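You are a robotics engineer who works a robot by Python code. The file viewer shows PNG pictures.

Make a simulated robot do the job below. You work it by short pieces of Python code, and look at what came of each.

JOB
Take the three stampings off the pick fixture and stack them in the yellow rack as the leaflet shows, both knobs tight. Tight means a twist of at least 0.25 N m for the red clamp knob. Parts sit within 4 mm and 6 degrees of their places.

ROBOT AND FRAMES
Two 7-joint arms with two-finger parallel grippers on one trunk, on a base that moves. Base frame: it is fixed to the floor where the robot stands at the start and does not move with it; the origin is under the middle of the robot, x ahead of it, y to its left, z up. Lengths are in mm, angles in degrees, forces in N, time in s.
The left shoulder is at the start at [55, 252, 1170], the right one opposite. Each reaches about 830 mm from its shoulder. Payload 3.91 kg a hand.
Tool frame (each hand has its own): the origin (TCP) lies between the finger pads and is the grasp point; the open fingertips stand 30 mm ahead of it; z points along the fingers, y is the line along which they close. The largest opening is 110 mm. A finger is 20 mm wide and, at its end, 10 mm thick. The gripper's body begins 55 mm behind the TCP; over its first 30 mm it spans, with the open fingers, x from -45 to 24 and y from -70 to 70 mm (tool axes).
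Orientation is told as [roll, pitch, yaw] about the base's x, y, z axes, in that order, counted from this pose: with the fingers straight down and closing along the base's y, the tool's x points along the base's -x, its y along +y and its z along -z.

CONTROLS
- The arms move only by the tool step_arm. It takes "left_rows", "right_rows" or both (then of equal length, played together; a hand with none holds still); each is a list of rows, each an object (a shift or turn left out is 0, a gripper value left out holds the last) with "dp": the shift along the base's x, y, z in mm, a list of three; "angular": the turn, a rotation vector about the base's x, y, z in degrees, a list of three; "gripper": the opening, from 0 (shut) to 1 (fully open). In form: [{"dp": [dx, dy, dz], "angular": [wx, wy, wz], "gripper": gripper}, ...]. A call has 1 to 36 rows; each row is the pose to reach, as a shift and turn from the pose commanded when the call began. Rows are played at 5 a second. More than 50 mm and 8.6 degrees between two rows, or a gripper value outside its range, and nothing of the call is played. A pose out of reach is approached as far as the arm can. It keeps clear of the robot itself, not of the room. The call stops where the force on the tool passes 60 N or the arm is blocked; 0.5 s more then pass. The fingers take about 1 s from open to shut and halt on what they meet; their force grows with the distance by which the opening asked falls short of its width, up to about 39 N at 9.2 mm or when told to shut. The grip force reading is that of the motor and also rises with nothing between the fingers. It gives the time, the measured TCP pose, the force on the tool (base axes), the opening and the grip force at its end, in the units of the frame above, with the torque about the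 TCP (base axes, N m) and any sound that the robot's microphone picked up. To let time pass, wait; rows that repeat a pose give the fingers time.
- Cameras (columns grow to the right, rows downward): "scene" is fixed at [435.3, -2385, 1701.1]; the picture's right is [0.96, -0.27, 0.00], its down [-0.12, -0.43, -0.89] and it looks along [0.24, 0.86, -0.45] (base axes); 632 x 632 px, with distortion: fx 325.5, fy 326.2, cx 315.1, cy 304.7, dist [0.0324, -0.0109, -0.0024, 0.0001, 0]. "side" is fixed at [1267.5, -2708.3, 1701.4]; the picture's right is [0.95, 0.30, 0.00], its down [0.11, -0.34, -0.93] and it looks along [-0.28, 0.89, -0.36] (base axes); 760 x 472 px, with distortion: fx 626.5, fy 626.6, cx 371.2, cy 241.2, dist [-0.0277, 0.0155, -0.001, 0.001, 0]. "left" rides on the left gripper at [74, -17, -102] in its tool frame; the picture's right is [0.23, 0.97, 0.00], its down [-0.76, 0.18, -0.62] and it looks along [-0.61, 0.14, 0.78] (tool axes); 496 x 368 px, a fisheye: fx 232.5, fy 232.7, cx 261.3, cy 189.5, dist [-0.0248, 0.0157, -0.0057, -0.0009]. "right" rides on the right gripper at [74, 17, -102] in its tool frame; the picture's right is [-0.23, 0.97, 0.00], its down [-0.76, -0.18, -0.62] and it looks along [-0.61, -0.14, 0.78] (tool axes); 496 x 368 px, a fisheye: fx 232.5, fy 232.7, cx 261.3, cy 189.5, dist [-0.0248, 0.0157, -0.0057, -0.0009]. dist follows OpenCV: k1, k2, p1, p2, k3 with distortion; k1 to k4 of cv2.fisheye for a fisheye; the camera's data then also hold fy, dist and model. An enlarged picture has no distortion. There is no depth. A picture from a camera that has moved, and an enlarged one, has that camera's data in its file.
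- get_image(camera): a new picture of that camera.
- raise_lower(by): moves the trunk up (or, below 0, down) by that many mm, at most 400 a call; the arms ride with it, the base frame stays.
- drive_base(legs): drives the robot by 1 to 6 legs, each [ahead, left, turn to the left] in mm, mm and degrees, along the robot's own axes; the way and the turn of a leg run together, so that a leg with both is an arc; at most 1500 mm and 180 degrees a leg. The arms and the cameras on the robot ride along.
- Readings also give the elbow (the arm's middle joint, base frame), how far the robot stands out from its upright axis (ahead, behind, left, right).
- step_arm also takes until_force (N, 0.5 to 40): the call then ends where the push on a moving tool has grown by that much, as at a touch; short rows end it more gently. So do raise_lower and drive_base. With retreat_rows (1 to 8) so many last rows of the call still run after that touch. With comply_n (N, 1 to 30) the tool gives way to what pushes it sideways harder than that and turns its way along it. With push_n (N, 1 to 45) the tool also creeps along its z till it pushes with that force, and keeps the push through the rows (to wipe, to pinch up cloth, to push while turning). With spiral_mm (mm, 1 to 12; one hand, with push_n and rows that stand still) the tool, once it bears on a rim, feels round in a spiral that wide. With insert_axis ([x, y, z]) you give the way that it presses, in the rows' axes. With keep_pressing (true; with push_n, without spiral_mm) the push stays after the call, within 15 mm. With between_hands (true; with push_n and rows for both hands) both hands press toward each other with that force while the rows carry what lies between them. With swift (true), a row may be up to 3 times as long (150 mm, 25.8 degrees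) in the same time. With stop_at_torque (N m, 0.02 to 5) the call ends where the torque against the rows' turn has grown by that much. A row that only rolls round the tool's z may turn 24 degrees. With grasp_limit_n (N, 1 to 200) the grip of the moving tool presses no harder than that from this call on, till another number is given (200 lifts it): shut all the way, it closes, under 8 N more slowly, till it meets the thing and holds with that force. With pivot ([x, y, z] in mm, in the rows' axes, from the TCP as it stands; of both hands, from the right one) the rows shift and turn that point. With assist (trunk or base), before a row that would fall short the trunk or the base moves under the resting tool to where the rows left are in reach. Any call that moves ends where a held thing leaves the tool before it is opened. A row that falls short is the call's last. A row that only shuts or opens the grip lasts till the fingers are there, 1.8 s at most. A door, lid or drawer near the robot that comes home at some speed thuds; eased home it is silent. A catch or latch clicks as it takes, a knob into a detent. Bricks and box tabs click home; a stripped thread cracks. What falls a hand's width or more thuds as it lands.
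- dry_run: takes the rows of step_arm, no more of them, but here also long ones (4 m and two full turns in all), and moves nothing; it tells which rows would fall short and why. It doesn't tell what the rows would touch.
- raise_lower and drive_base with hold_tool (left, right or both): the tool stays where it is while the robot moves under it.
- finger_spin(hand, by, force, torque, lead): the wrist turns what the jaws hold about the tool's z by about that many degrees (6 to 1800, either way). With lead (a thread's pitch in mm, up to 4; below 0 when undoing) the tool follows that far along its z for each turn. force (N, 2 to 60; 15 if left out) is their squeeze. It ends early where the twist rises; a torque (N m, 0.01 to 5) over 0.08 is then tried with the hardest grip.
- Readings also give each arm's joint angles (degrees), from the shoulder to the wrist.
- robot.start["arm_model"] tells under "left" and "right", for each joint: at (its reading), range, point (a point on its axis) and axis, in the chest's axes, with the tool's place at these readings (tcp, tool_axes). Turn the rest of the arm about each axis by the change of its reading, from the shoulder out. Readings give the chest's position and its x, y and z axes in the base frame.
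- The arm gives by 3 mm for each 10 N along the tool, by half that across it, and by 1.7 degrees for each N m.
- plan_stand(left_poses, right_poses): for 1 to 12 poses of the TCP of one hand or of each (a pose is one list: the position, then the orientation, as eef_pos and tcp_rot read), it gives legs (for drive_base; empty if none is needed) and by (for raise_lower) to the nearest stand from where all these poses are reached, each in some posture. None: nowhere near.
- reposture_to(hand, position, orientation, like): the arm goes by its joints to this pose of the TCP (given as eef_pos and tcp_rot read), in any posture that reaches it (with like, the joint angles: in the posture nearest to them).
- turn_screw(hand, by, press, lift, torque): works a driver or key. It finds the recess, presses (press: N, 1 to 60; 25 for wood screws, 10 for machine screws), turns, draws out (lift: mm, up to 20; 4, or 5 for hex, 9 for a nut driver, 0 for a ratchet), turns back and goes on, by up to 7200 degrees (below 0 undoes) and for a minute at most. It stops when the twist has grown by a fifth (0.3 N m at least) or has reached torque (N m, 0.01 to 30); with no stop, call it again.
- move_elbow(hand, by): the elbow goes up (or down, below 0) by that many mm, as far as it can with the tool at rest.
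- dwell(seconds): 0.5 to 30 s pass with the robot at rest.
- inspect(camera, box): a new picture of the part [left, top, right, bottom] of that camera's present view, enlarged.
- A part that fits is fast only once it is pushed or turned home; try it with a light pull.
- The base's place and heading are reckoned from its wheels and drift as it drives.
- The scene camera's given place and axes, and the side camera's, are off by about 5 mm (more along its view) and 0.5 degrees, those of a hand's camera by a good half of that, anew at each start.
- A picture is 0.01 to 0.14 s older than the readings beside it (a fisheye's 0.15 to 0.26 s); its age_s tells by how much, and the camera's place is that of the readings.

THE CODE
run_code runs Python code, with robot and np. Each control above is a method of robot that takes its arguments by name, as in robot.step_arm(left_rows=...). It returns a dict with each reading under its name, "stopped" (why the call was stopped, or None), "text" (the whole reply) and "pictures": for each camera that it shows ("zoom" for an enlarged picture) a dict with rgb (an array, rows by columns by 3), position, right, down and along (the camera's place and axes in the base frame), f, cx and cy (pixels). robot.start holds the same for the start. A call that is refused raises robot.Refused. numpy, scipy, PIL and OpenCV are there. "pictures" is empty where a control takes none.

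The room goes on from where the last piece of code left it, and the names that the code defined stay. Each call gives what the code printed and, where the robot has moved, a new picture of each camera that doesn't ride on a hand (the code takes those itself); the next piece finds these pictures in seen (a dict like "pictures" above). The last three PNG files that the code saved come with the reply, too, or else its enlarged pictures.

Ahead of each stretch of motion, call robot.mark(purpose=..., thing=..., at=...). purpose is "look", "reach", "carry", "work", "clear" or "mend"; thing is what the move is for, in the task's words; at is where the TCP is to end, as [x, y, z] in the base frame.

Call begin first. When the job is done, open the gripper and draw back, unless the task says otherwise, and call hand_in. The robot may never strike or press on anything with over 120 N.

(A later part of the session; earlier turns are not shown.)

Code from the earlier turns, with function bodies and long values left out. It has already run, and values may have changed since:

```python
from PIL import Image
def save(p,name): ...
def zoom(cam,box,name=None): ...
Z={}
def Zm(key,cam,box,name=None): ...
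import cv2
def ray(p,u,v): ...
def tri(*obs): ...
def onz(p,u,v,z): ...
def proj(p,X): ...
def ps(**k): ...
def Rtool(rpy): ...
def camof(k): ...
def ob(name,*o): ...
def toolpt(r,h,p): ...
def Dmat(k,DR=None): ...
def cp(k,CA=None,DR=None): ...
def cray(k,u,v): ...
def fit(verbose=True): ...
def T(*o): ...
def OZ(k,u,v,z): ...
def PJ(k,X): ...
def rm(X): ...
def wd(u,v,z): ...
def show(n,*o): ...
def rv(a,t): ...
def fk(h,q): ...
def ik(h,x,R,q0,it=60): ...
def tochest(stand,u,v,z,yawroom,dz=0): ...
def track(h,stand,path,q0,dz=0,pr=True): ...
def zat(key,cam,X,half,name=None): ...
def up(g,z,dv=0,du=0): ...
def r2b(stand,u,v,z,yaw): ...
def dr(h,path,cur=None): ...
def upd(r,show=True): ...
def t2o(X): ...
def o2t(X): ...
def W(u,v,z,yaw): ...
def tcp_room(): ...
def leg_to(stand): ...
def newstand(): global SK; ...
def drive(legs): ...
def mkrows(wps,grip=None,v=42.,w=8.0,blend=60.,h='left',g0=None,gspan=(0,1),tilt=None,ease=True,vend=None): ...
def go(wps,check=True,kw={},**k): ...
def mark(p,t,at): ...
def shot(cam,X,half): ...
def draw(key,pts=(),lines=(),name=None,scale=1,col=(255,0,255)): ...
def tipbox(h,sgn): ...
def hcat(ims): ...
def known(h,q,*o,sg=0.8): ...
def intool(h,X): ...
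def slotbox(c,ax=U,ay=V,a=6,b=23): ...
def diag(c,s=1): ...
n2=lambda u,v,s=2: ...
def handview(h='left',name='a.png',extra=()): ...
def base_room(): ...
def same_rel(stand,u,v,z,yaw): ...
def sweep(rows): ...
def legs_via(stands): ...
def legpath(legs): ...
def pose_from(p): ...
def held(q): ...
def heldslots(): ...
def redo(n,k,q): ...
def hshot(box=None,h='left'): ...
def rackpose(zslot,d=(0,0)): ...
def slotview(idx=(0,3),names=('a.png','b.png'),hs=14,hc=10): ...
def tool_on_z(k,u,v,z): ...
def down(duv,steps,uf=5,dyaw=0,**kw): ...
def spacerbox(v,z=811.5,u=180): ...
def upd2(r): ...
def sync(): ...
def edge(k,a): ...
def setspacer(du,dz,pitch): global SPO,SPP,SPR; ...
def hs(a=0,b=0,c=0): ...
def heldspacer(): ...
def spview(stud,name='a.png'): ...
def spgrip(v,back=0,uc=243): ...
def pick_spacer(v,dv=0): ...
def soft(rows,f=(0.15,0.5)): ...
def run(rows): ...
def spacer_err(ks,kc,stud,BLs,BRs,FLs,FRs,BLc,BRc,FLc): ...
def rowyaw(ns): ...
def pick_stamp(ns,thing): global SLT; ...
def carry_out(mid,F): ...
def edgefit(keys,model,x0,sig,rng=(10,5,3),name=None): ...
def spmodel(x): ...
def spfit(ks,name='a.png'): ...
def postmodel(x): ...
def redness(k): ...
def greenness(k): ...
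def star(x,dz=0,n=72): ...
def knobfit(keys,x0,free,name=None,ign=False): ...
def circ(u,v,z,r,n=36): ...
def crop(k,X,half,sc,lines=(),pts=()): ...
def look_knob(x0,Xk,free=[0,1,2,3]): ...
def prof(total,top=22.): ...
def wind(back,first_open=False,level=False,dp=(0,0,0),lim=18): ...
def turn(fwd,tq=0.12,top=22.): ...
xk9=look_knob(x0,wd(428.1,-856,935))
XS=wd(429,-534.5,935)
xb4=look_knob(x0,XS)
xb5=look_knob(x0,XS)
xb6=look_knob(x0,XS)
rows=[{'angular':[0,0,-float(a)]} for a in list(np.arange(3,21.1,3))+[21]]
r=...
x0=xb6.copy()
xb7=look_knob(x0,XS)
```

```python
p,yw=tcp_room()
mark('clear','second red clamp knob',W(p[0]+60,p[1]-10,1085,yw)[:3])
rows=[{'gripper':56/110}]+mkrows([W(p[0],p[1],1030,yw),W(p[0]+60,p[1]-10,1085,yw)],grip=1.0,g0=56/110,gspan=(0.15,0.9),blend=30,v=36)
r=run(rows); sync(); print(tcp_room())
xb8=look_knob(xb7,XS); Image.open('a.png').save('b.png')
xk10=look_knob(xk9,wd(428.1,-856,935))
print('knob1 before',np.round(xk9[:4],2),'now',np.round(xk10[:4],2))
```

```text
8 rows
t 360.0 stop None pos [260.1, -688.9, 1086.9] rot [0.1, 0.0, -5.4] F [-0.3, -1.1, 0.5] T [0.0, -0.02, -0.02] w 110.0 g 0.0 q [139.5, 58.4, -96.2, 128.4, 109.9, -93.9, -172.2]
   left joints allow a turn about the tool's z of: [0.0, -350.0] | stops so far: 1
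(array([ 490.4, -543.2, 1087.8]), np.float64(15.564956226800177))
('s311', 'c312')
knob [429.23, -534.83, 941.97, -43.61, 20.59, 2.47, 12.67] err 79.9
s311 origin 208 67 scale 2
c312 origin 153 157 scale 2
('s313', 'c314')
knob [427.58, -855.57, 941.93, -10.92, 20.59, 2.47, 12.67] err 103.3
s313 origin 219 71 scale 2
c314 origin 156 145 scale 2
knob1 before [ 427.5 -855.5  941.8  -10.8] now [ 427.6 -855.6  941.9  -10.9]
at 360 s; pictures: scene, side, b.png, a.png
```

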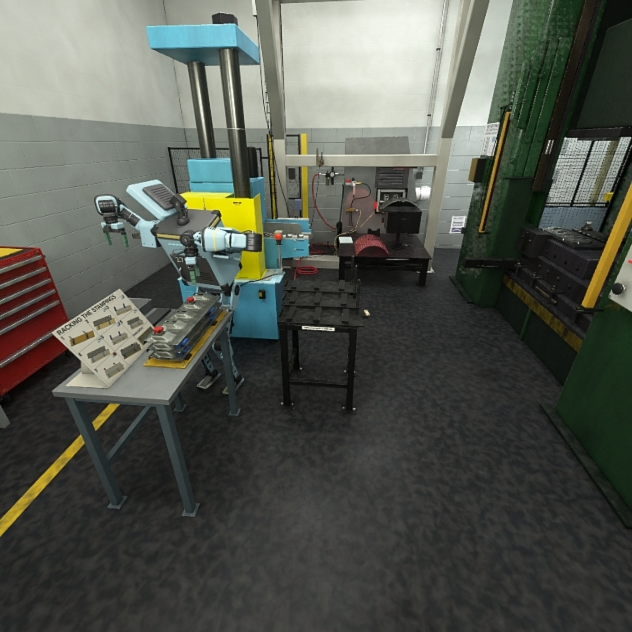

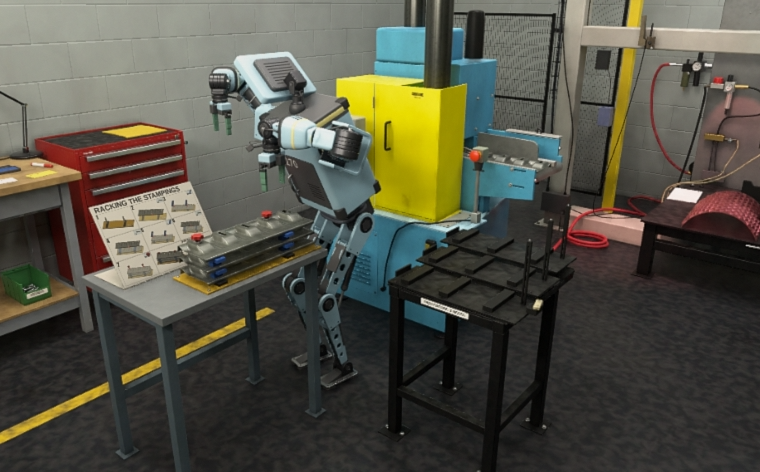

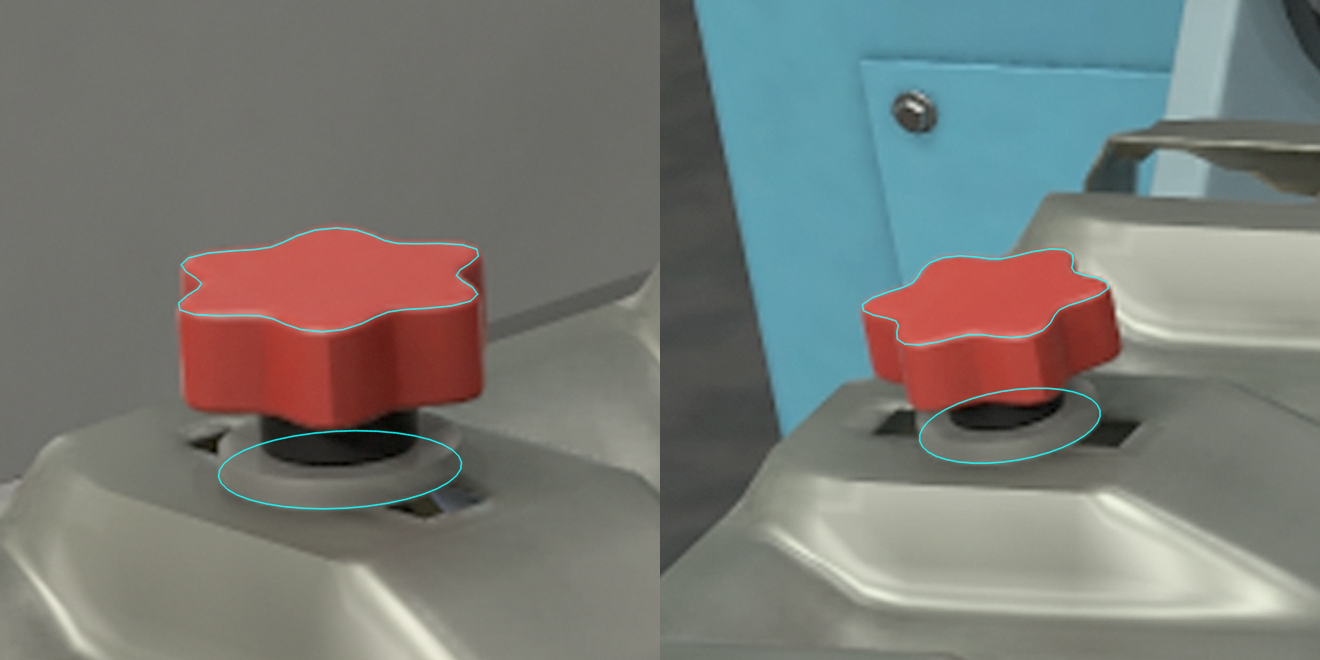

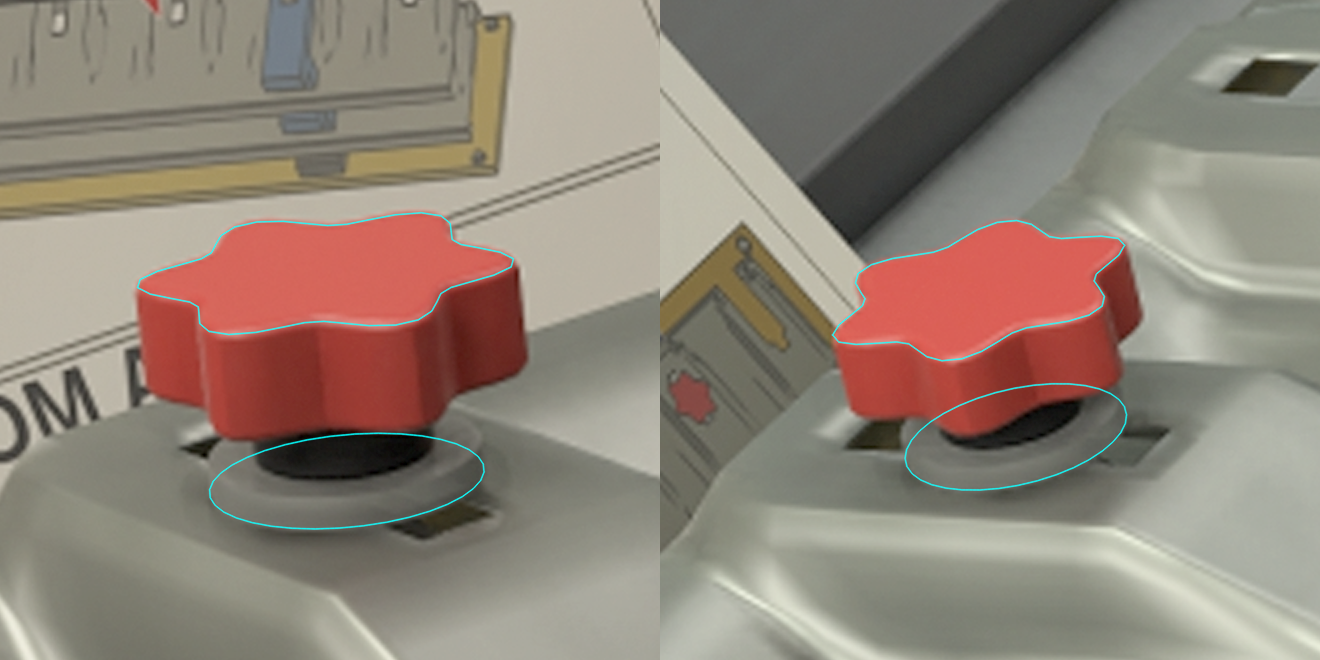

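```python
def reg(a,b,box):
    f=lambda k:cv2.GaussianBlur(cv2.cvtColor(Z[k]['rgb'],cv2.COLOR_RGB2GRAY).astype(np.float32),(0,0),1.2)[box[1]:box[3],box[0]:box[2]]
    M=np.eye(2,3,dtype=np.float32); cc,M=cv2.findTransformECC(f(a),f(b),M,cv2.MOTION_TRANSLATION,(3,100,1e-6),None,1); return round(cc,3),np.round(M[:,2],2)
for a in ('s276','s285'):
    print(a,'stamping end',reg(a,'s313',(60,355,200,465)),'leaflet',reg(a,'s313',(140,20,240,190)))
ks=(shot('side',wd(450,-650,860),85),shot('scene',wd(450,-700,860),48))
Image.fromarray(hcat([cv2.resize(Z[k]['rgb'],None,fx=1.3,fy=1.3,interpolation=cv2.INTER_CUBIC) for k in ks])).save('a.png')
ks=(shot('side',wd(240,-880,900),75),shot('side',wd(1100,-50,780),130))
Image.fromarray(hcat([cv2.resize(Z[k]['rgb'],None,fx=1.2,fy=1.2,interpolation=cv2.INTER_CUBIC) for k in ks])).save('b.png')
```

```text
s276 stamping end (0.839, array([-0.3,  0. ], dtype=float32)) leaflet (1.0, array([-0.,  0.], dtype=float32))
s285 stamping end (0.963, array([-0. , -0.4], dtype=float32)) leaflet (0.81, array([-0.4, -0.1], dtype=float32))
at 360 s; pictures: a.png, b.png
```

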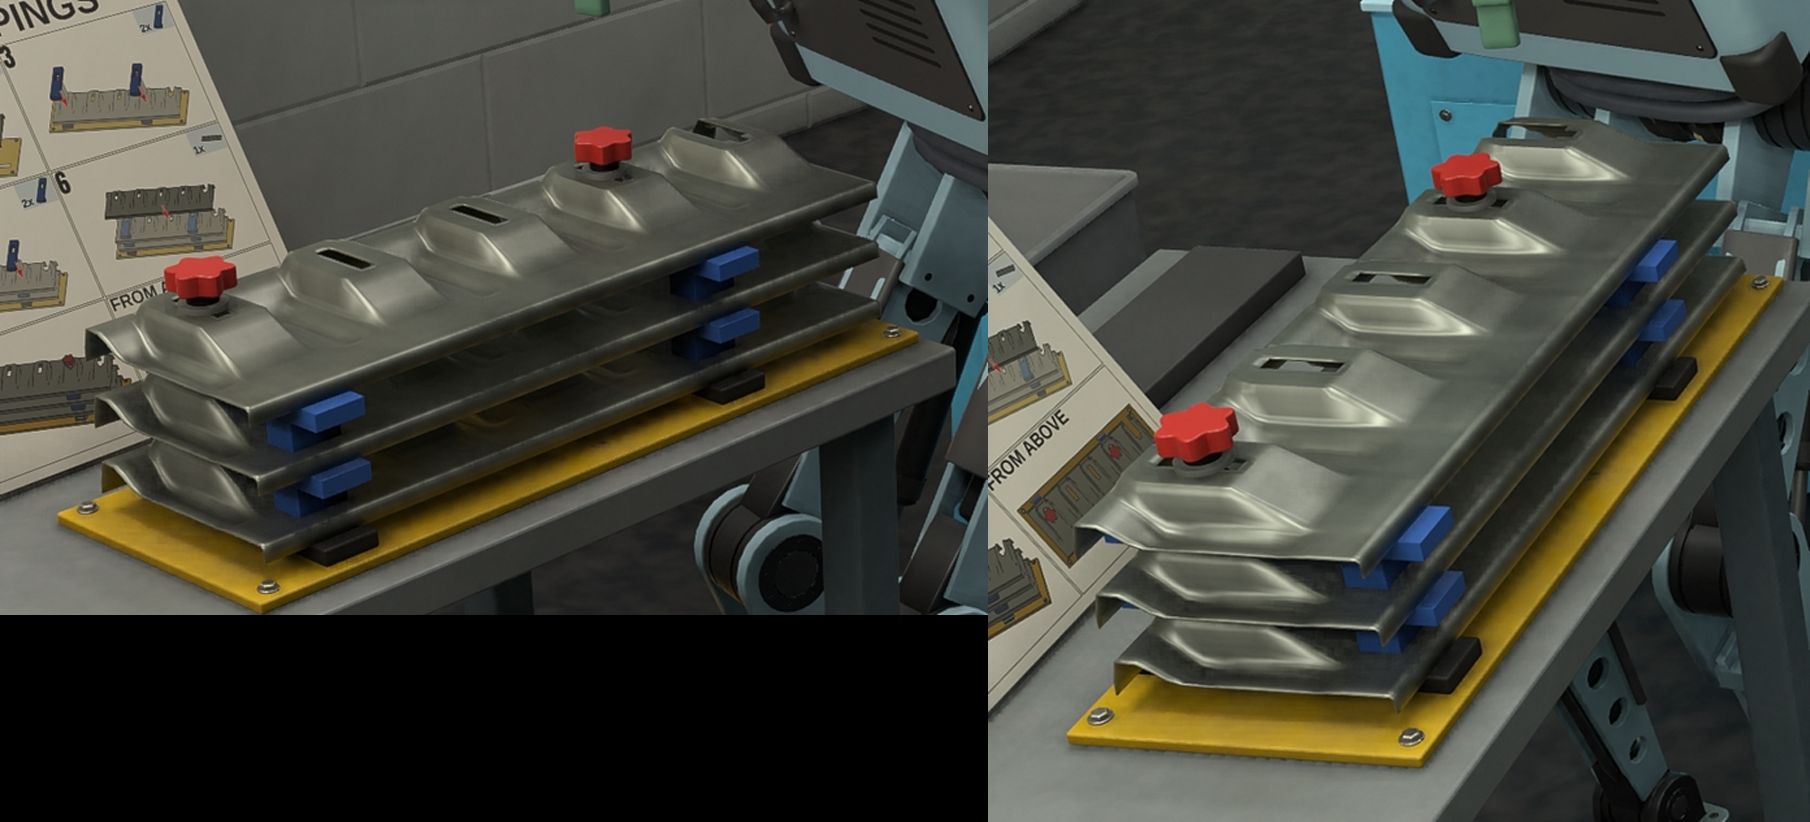

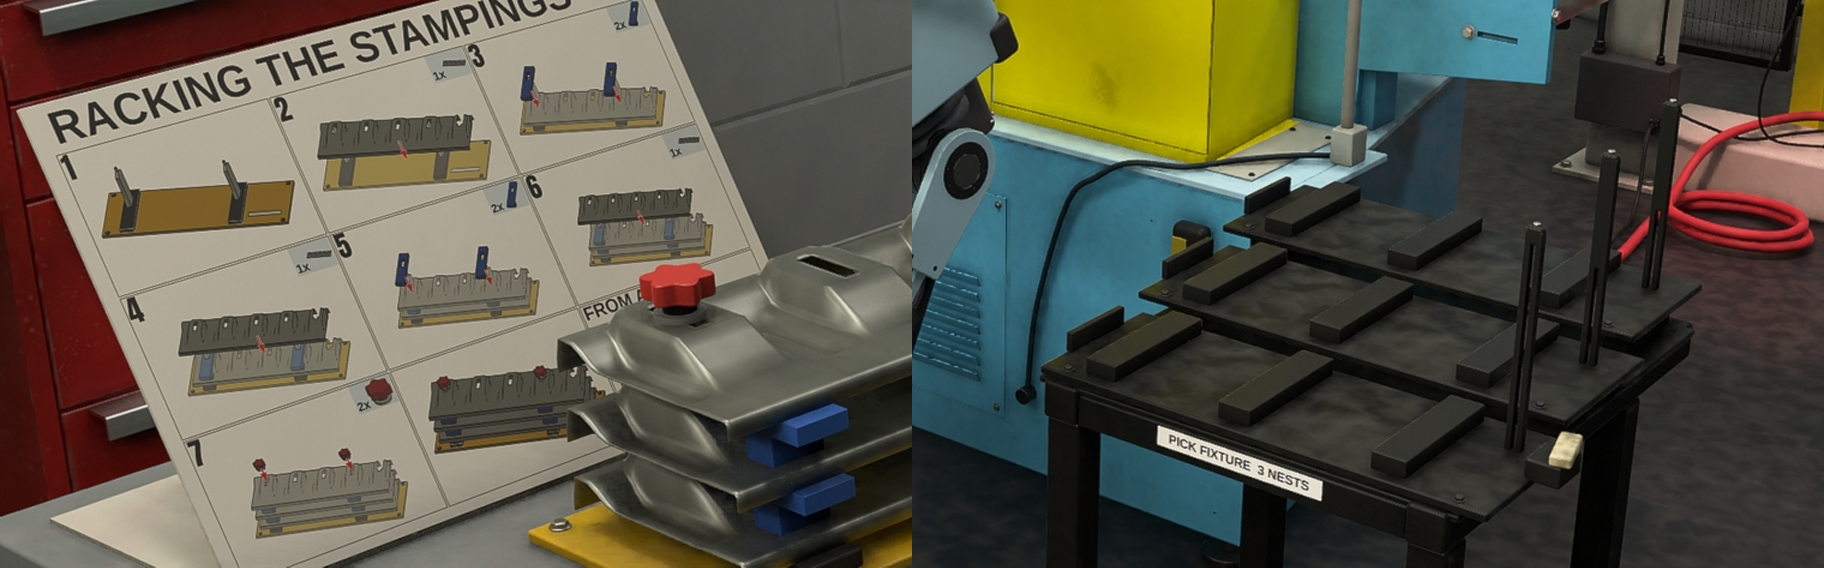

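Request:
hand_in()

```text
Handed in.
```

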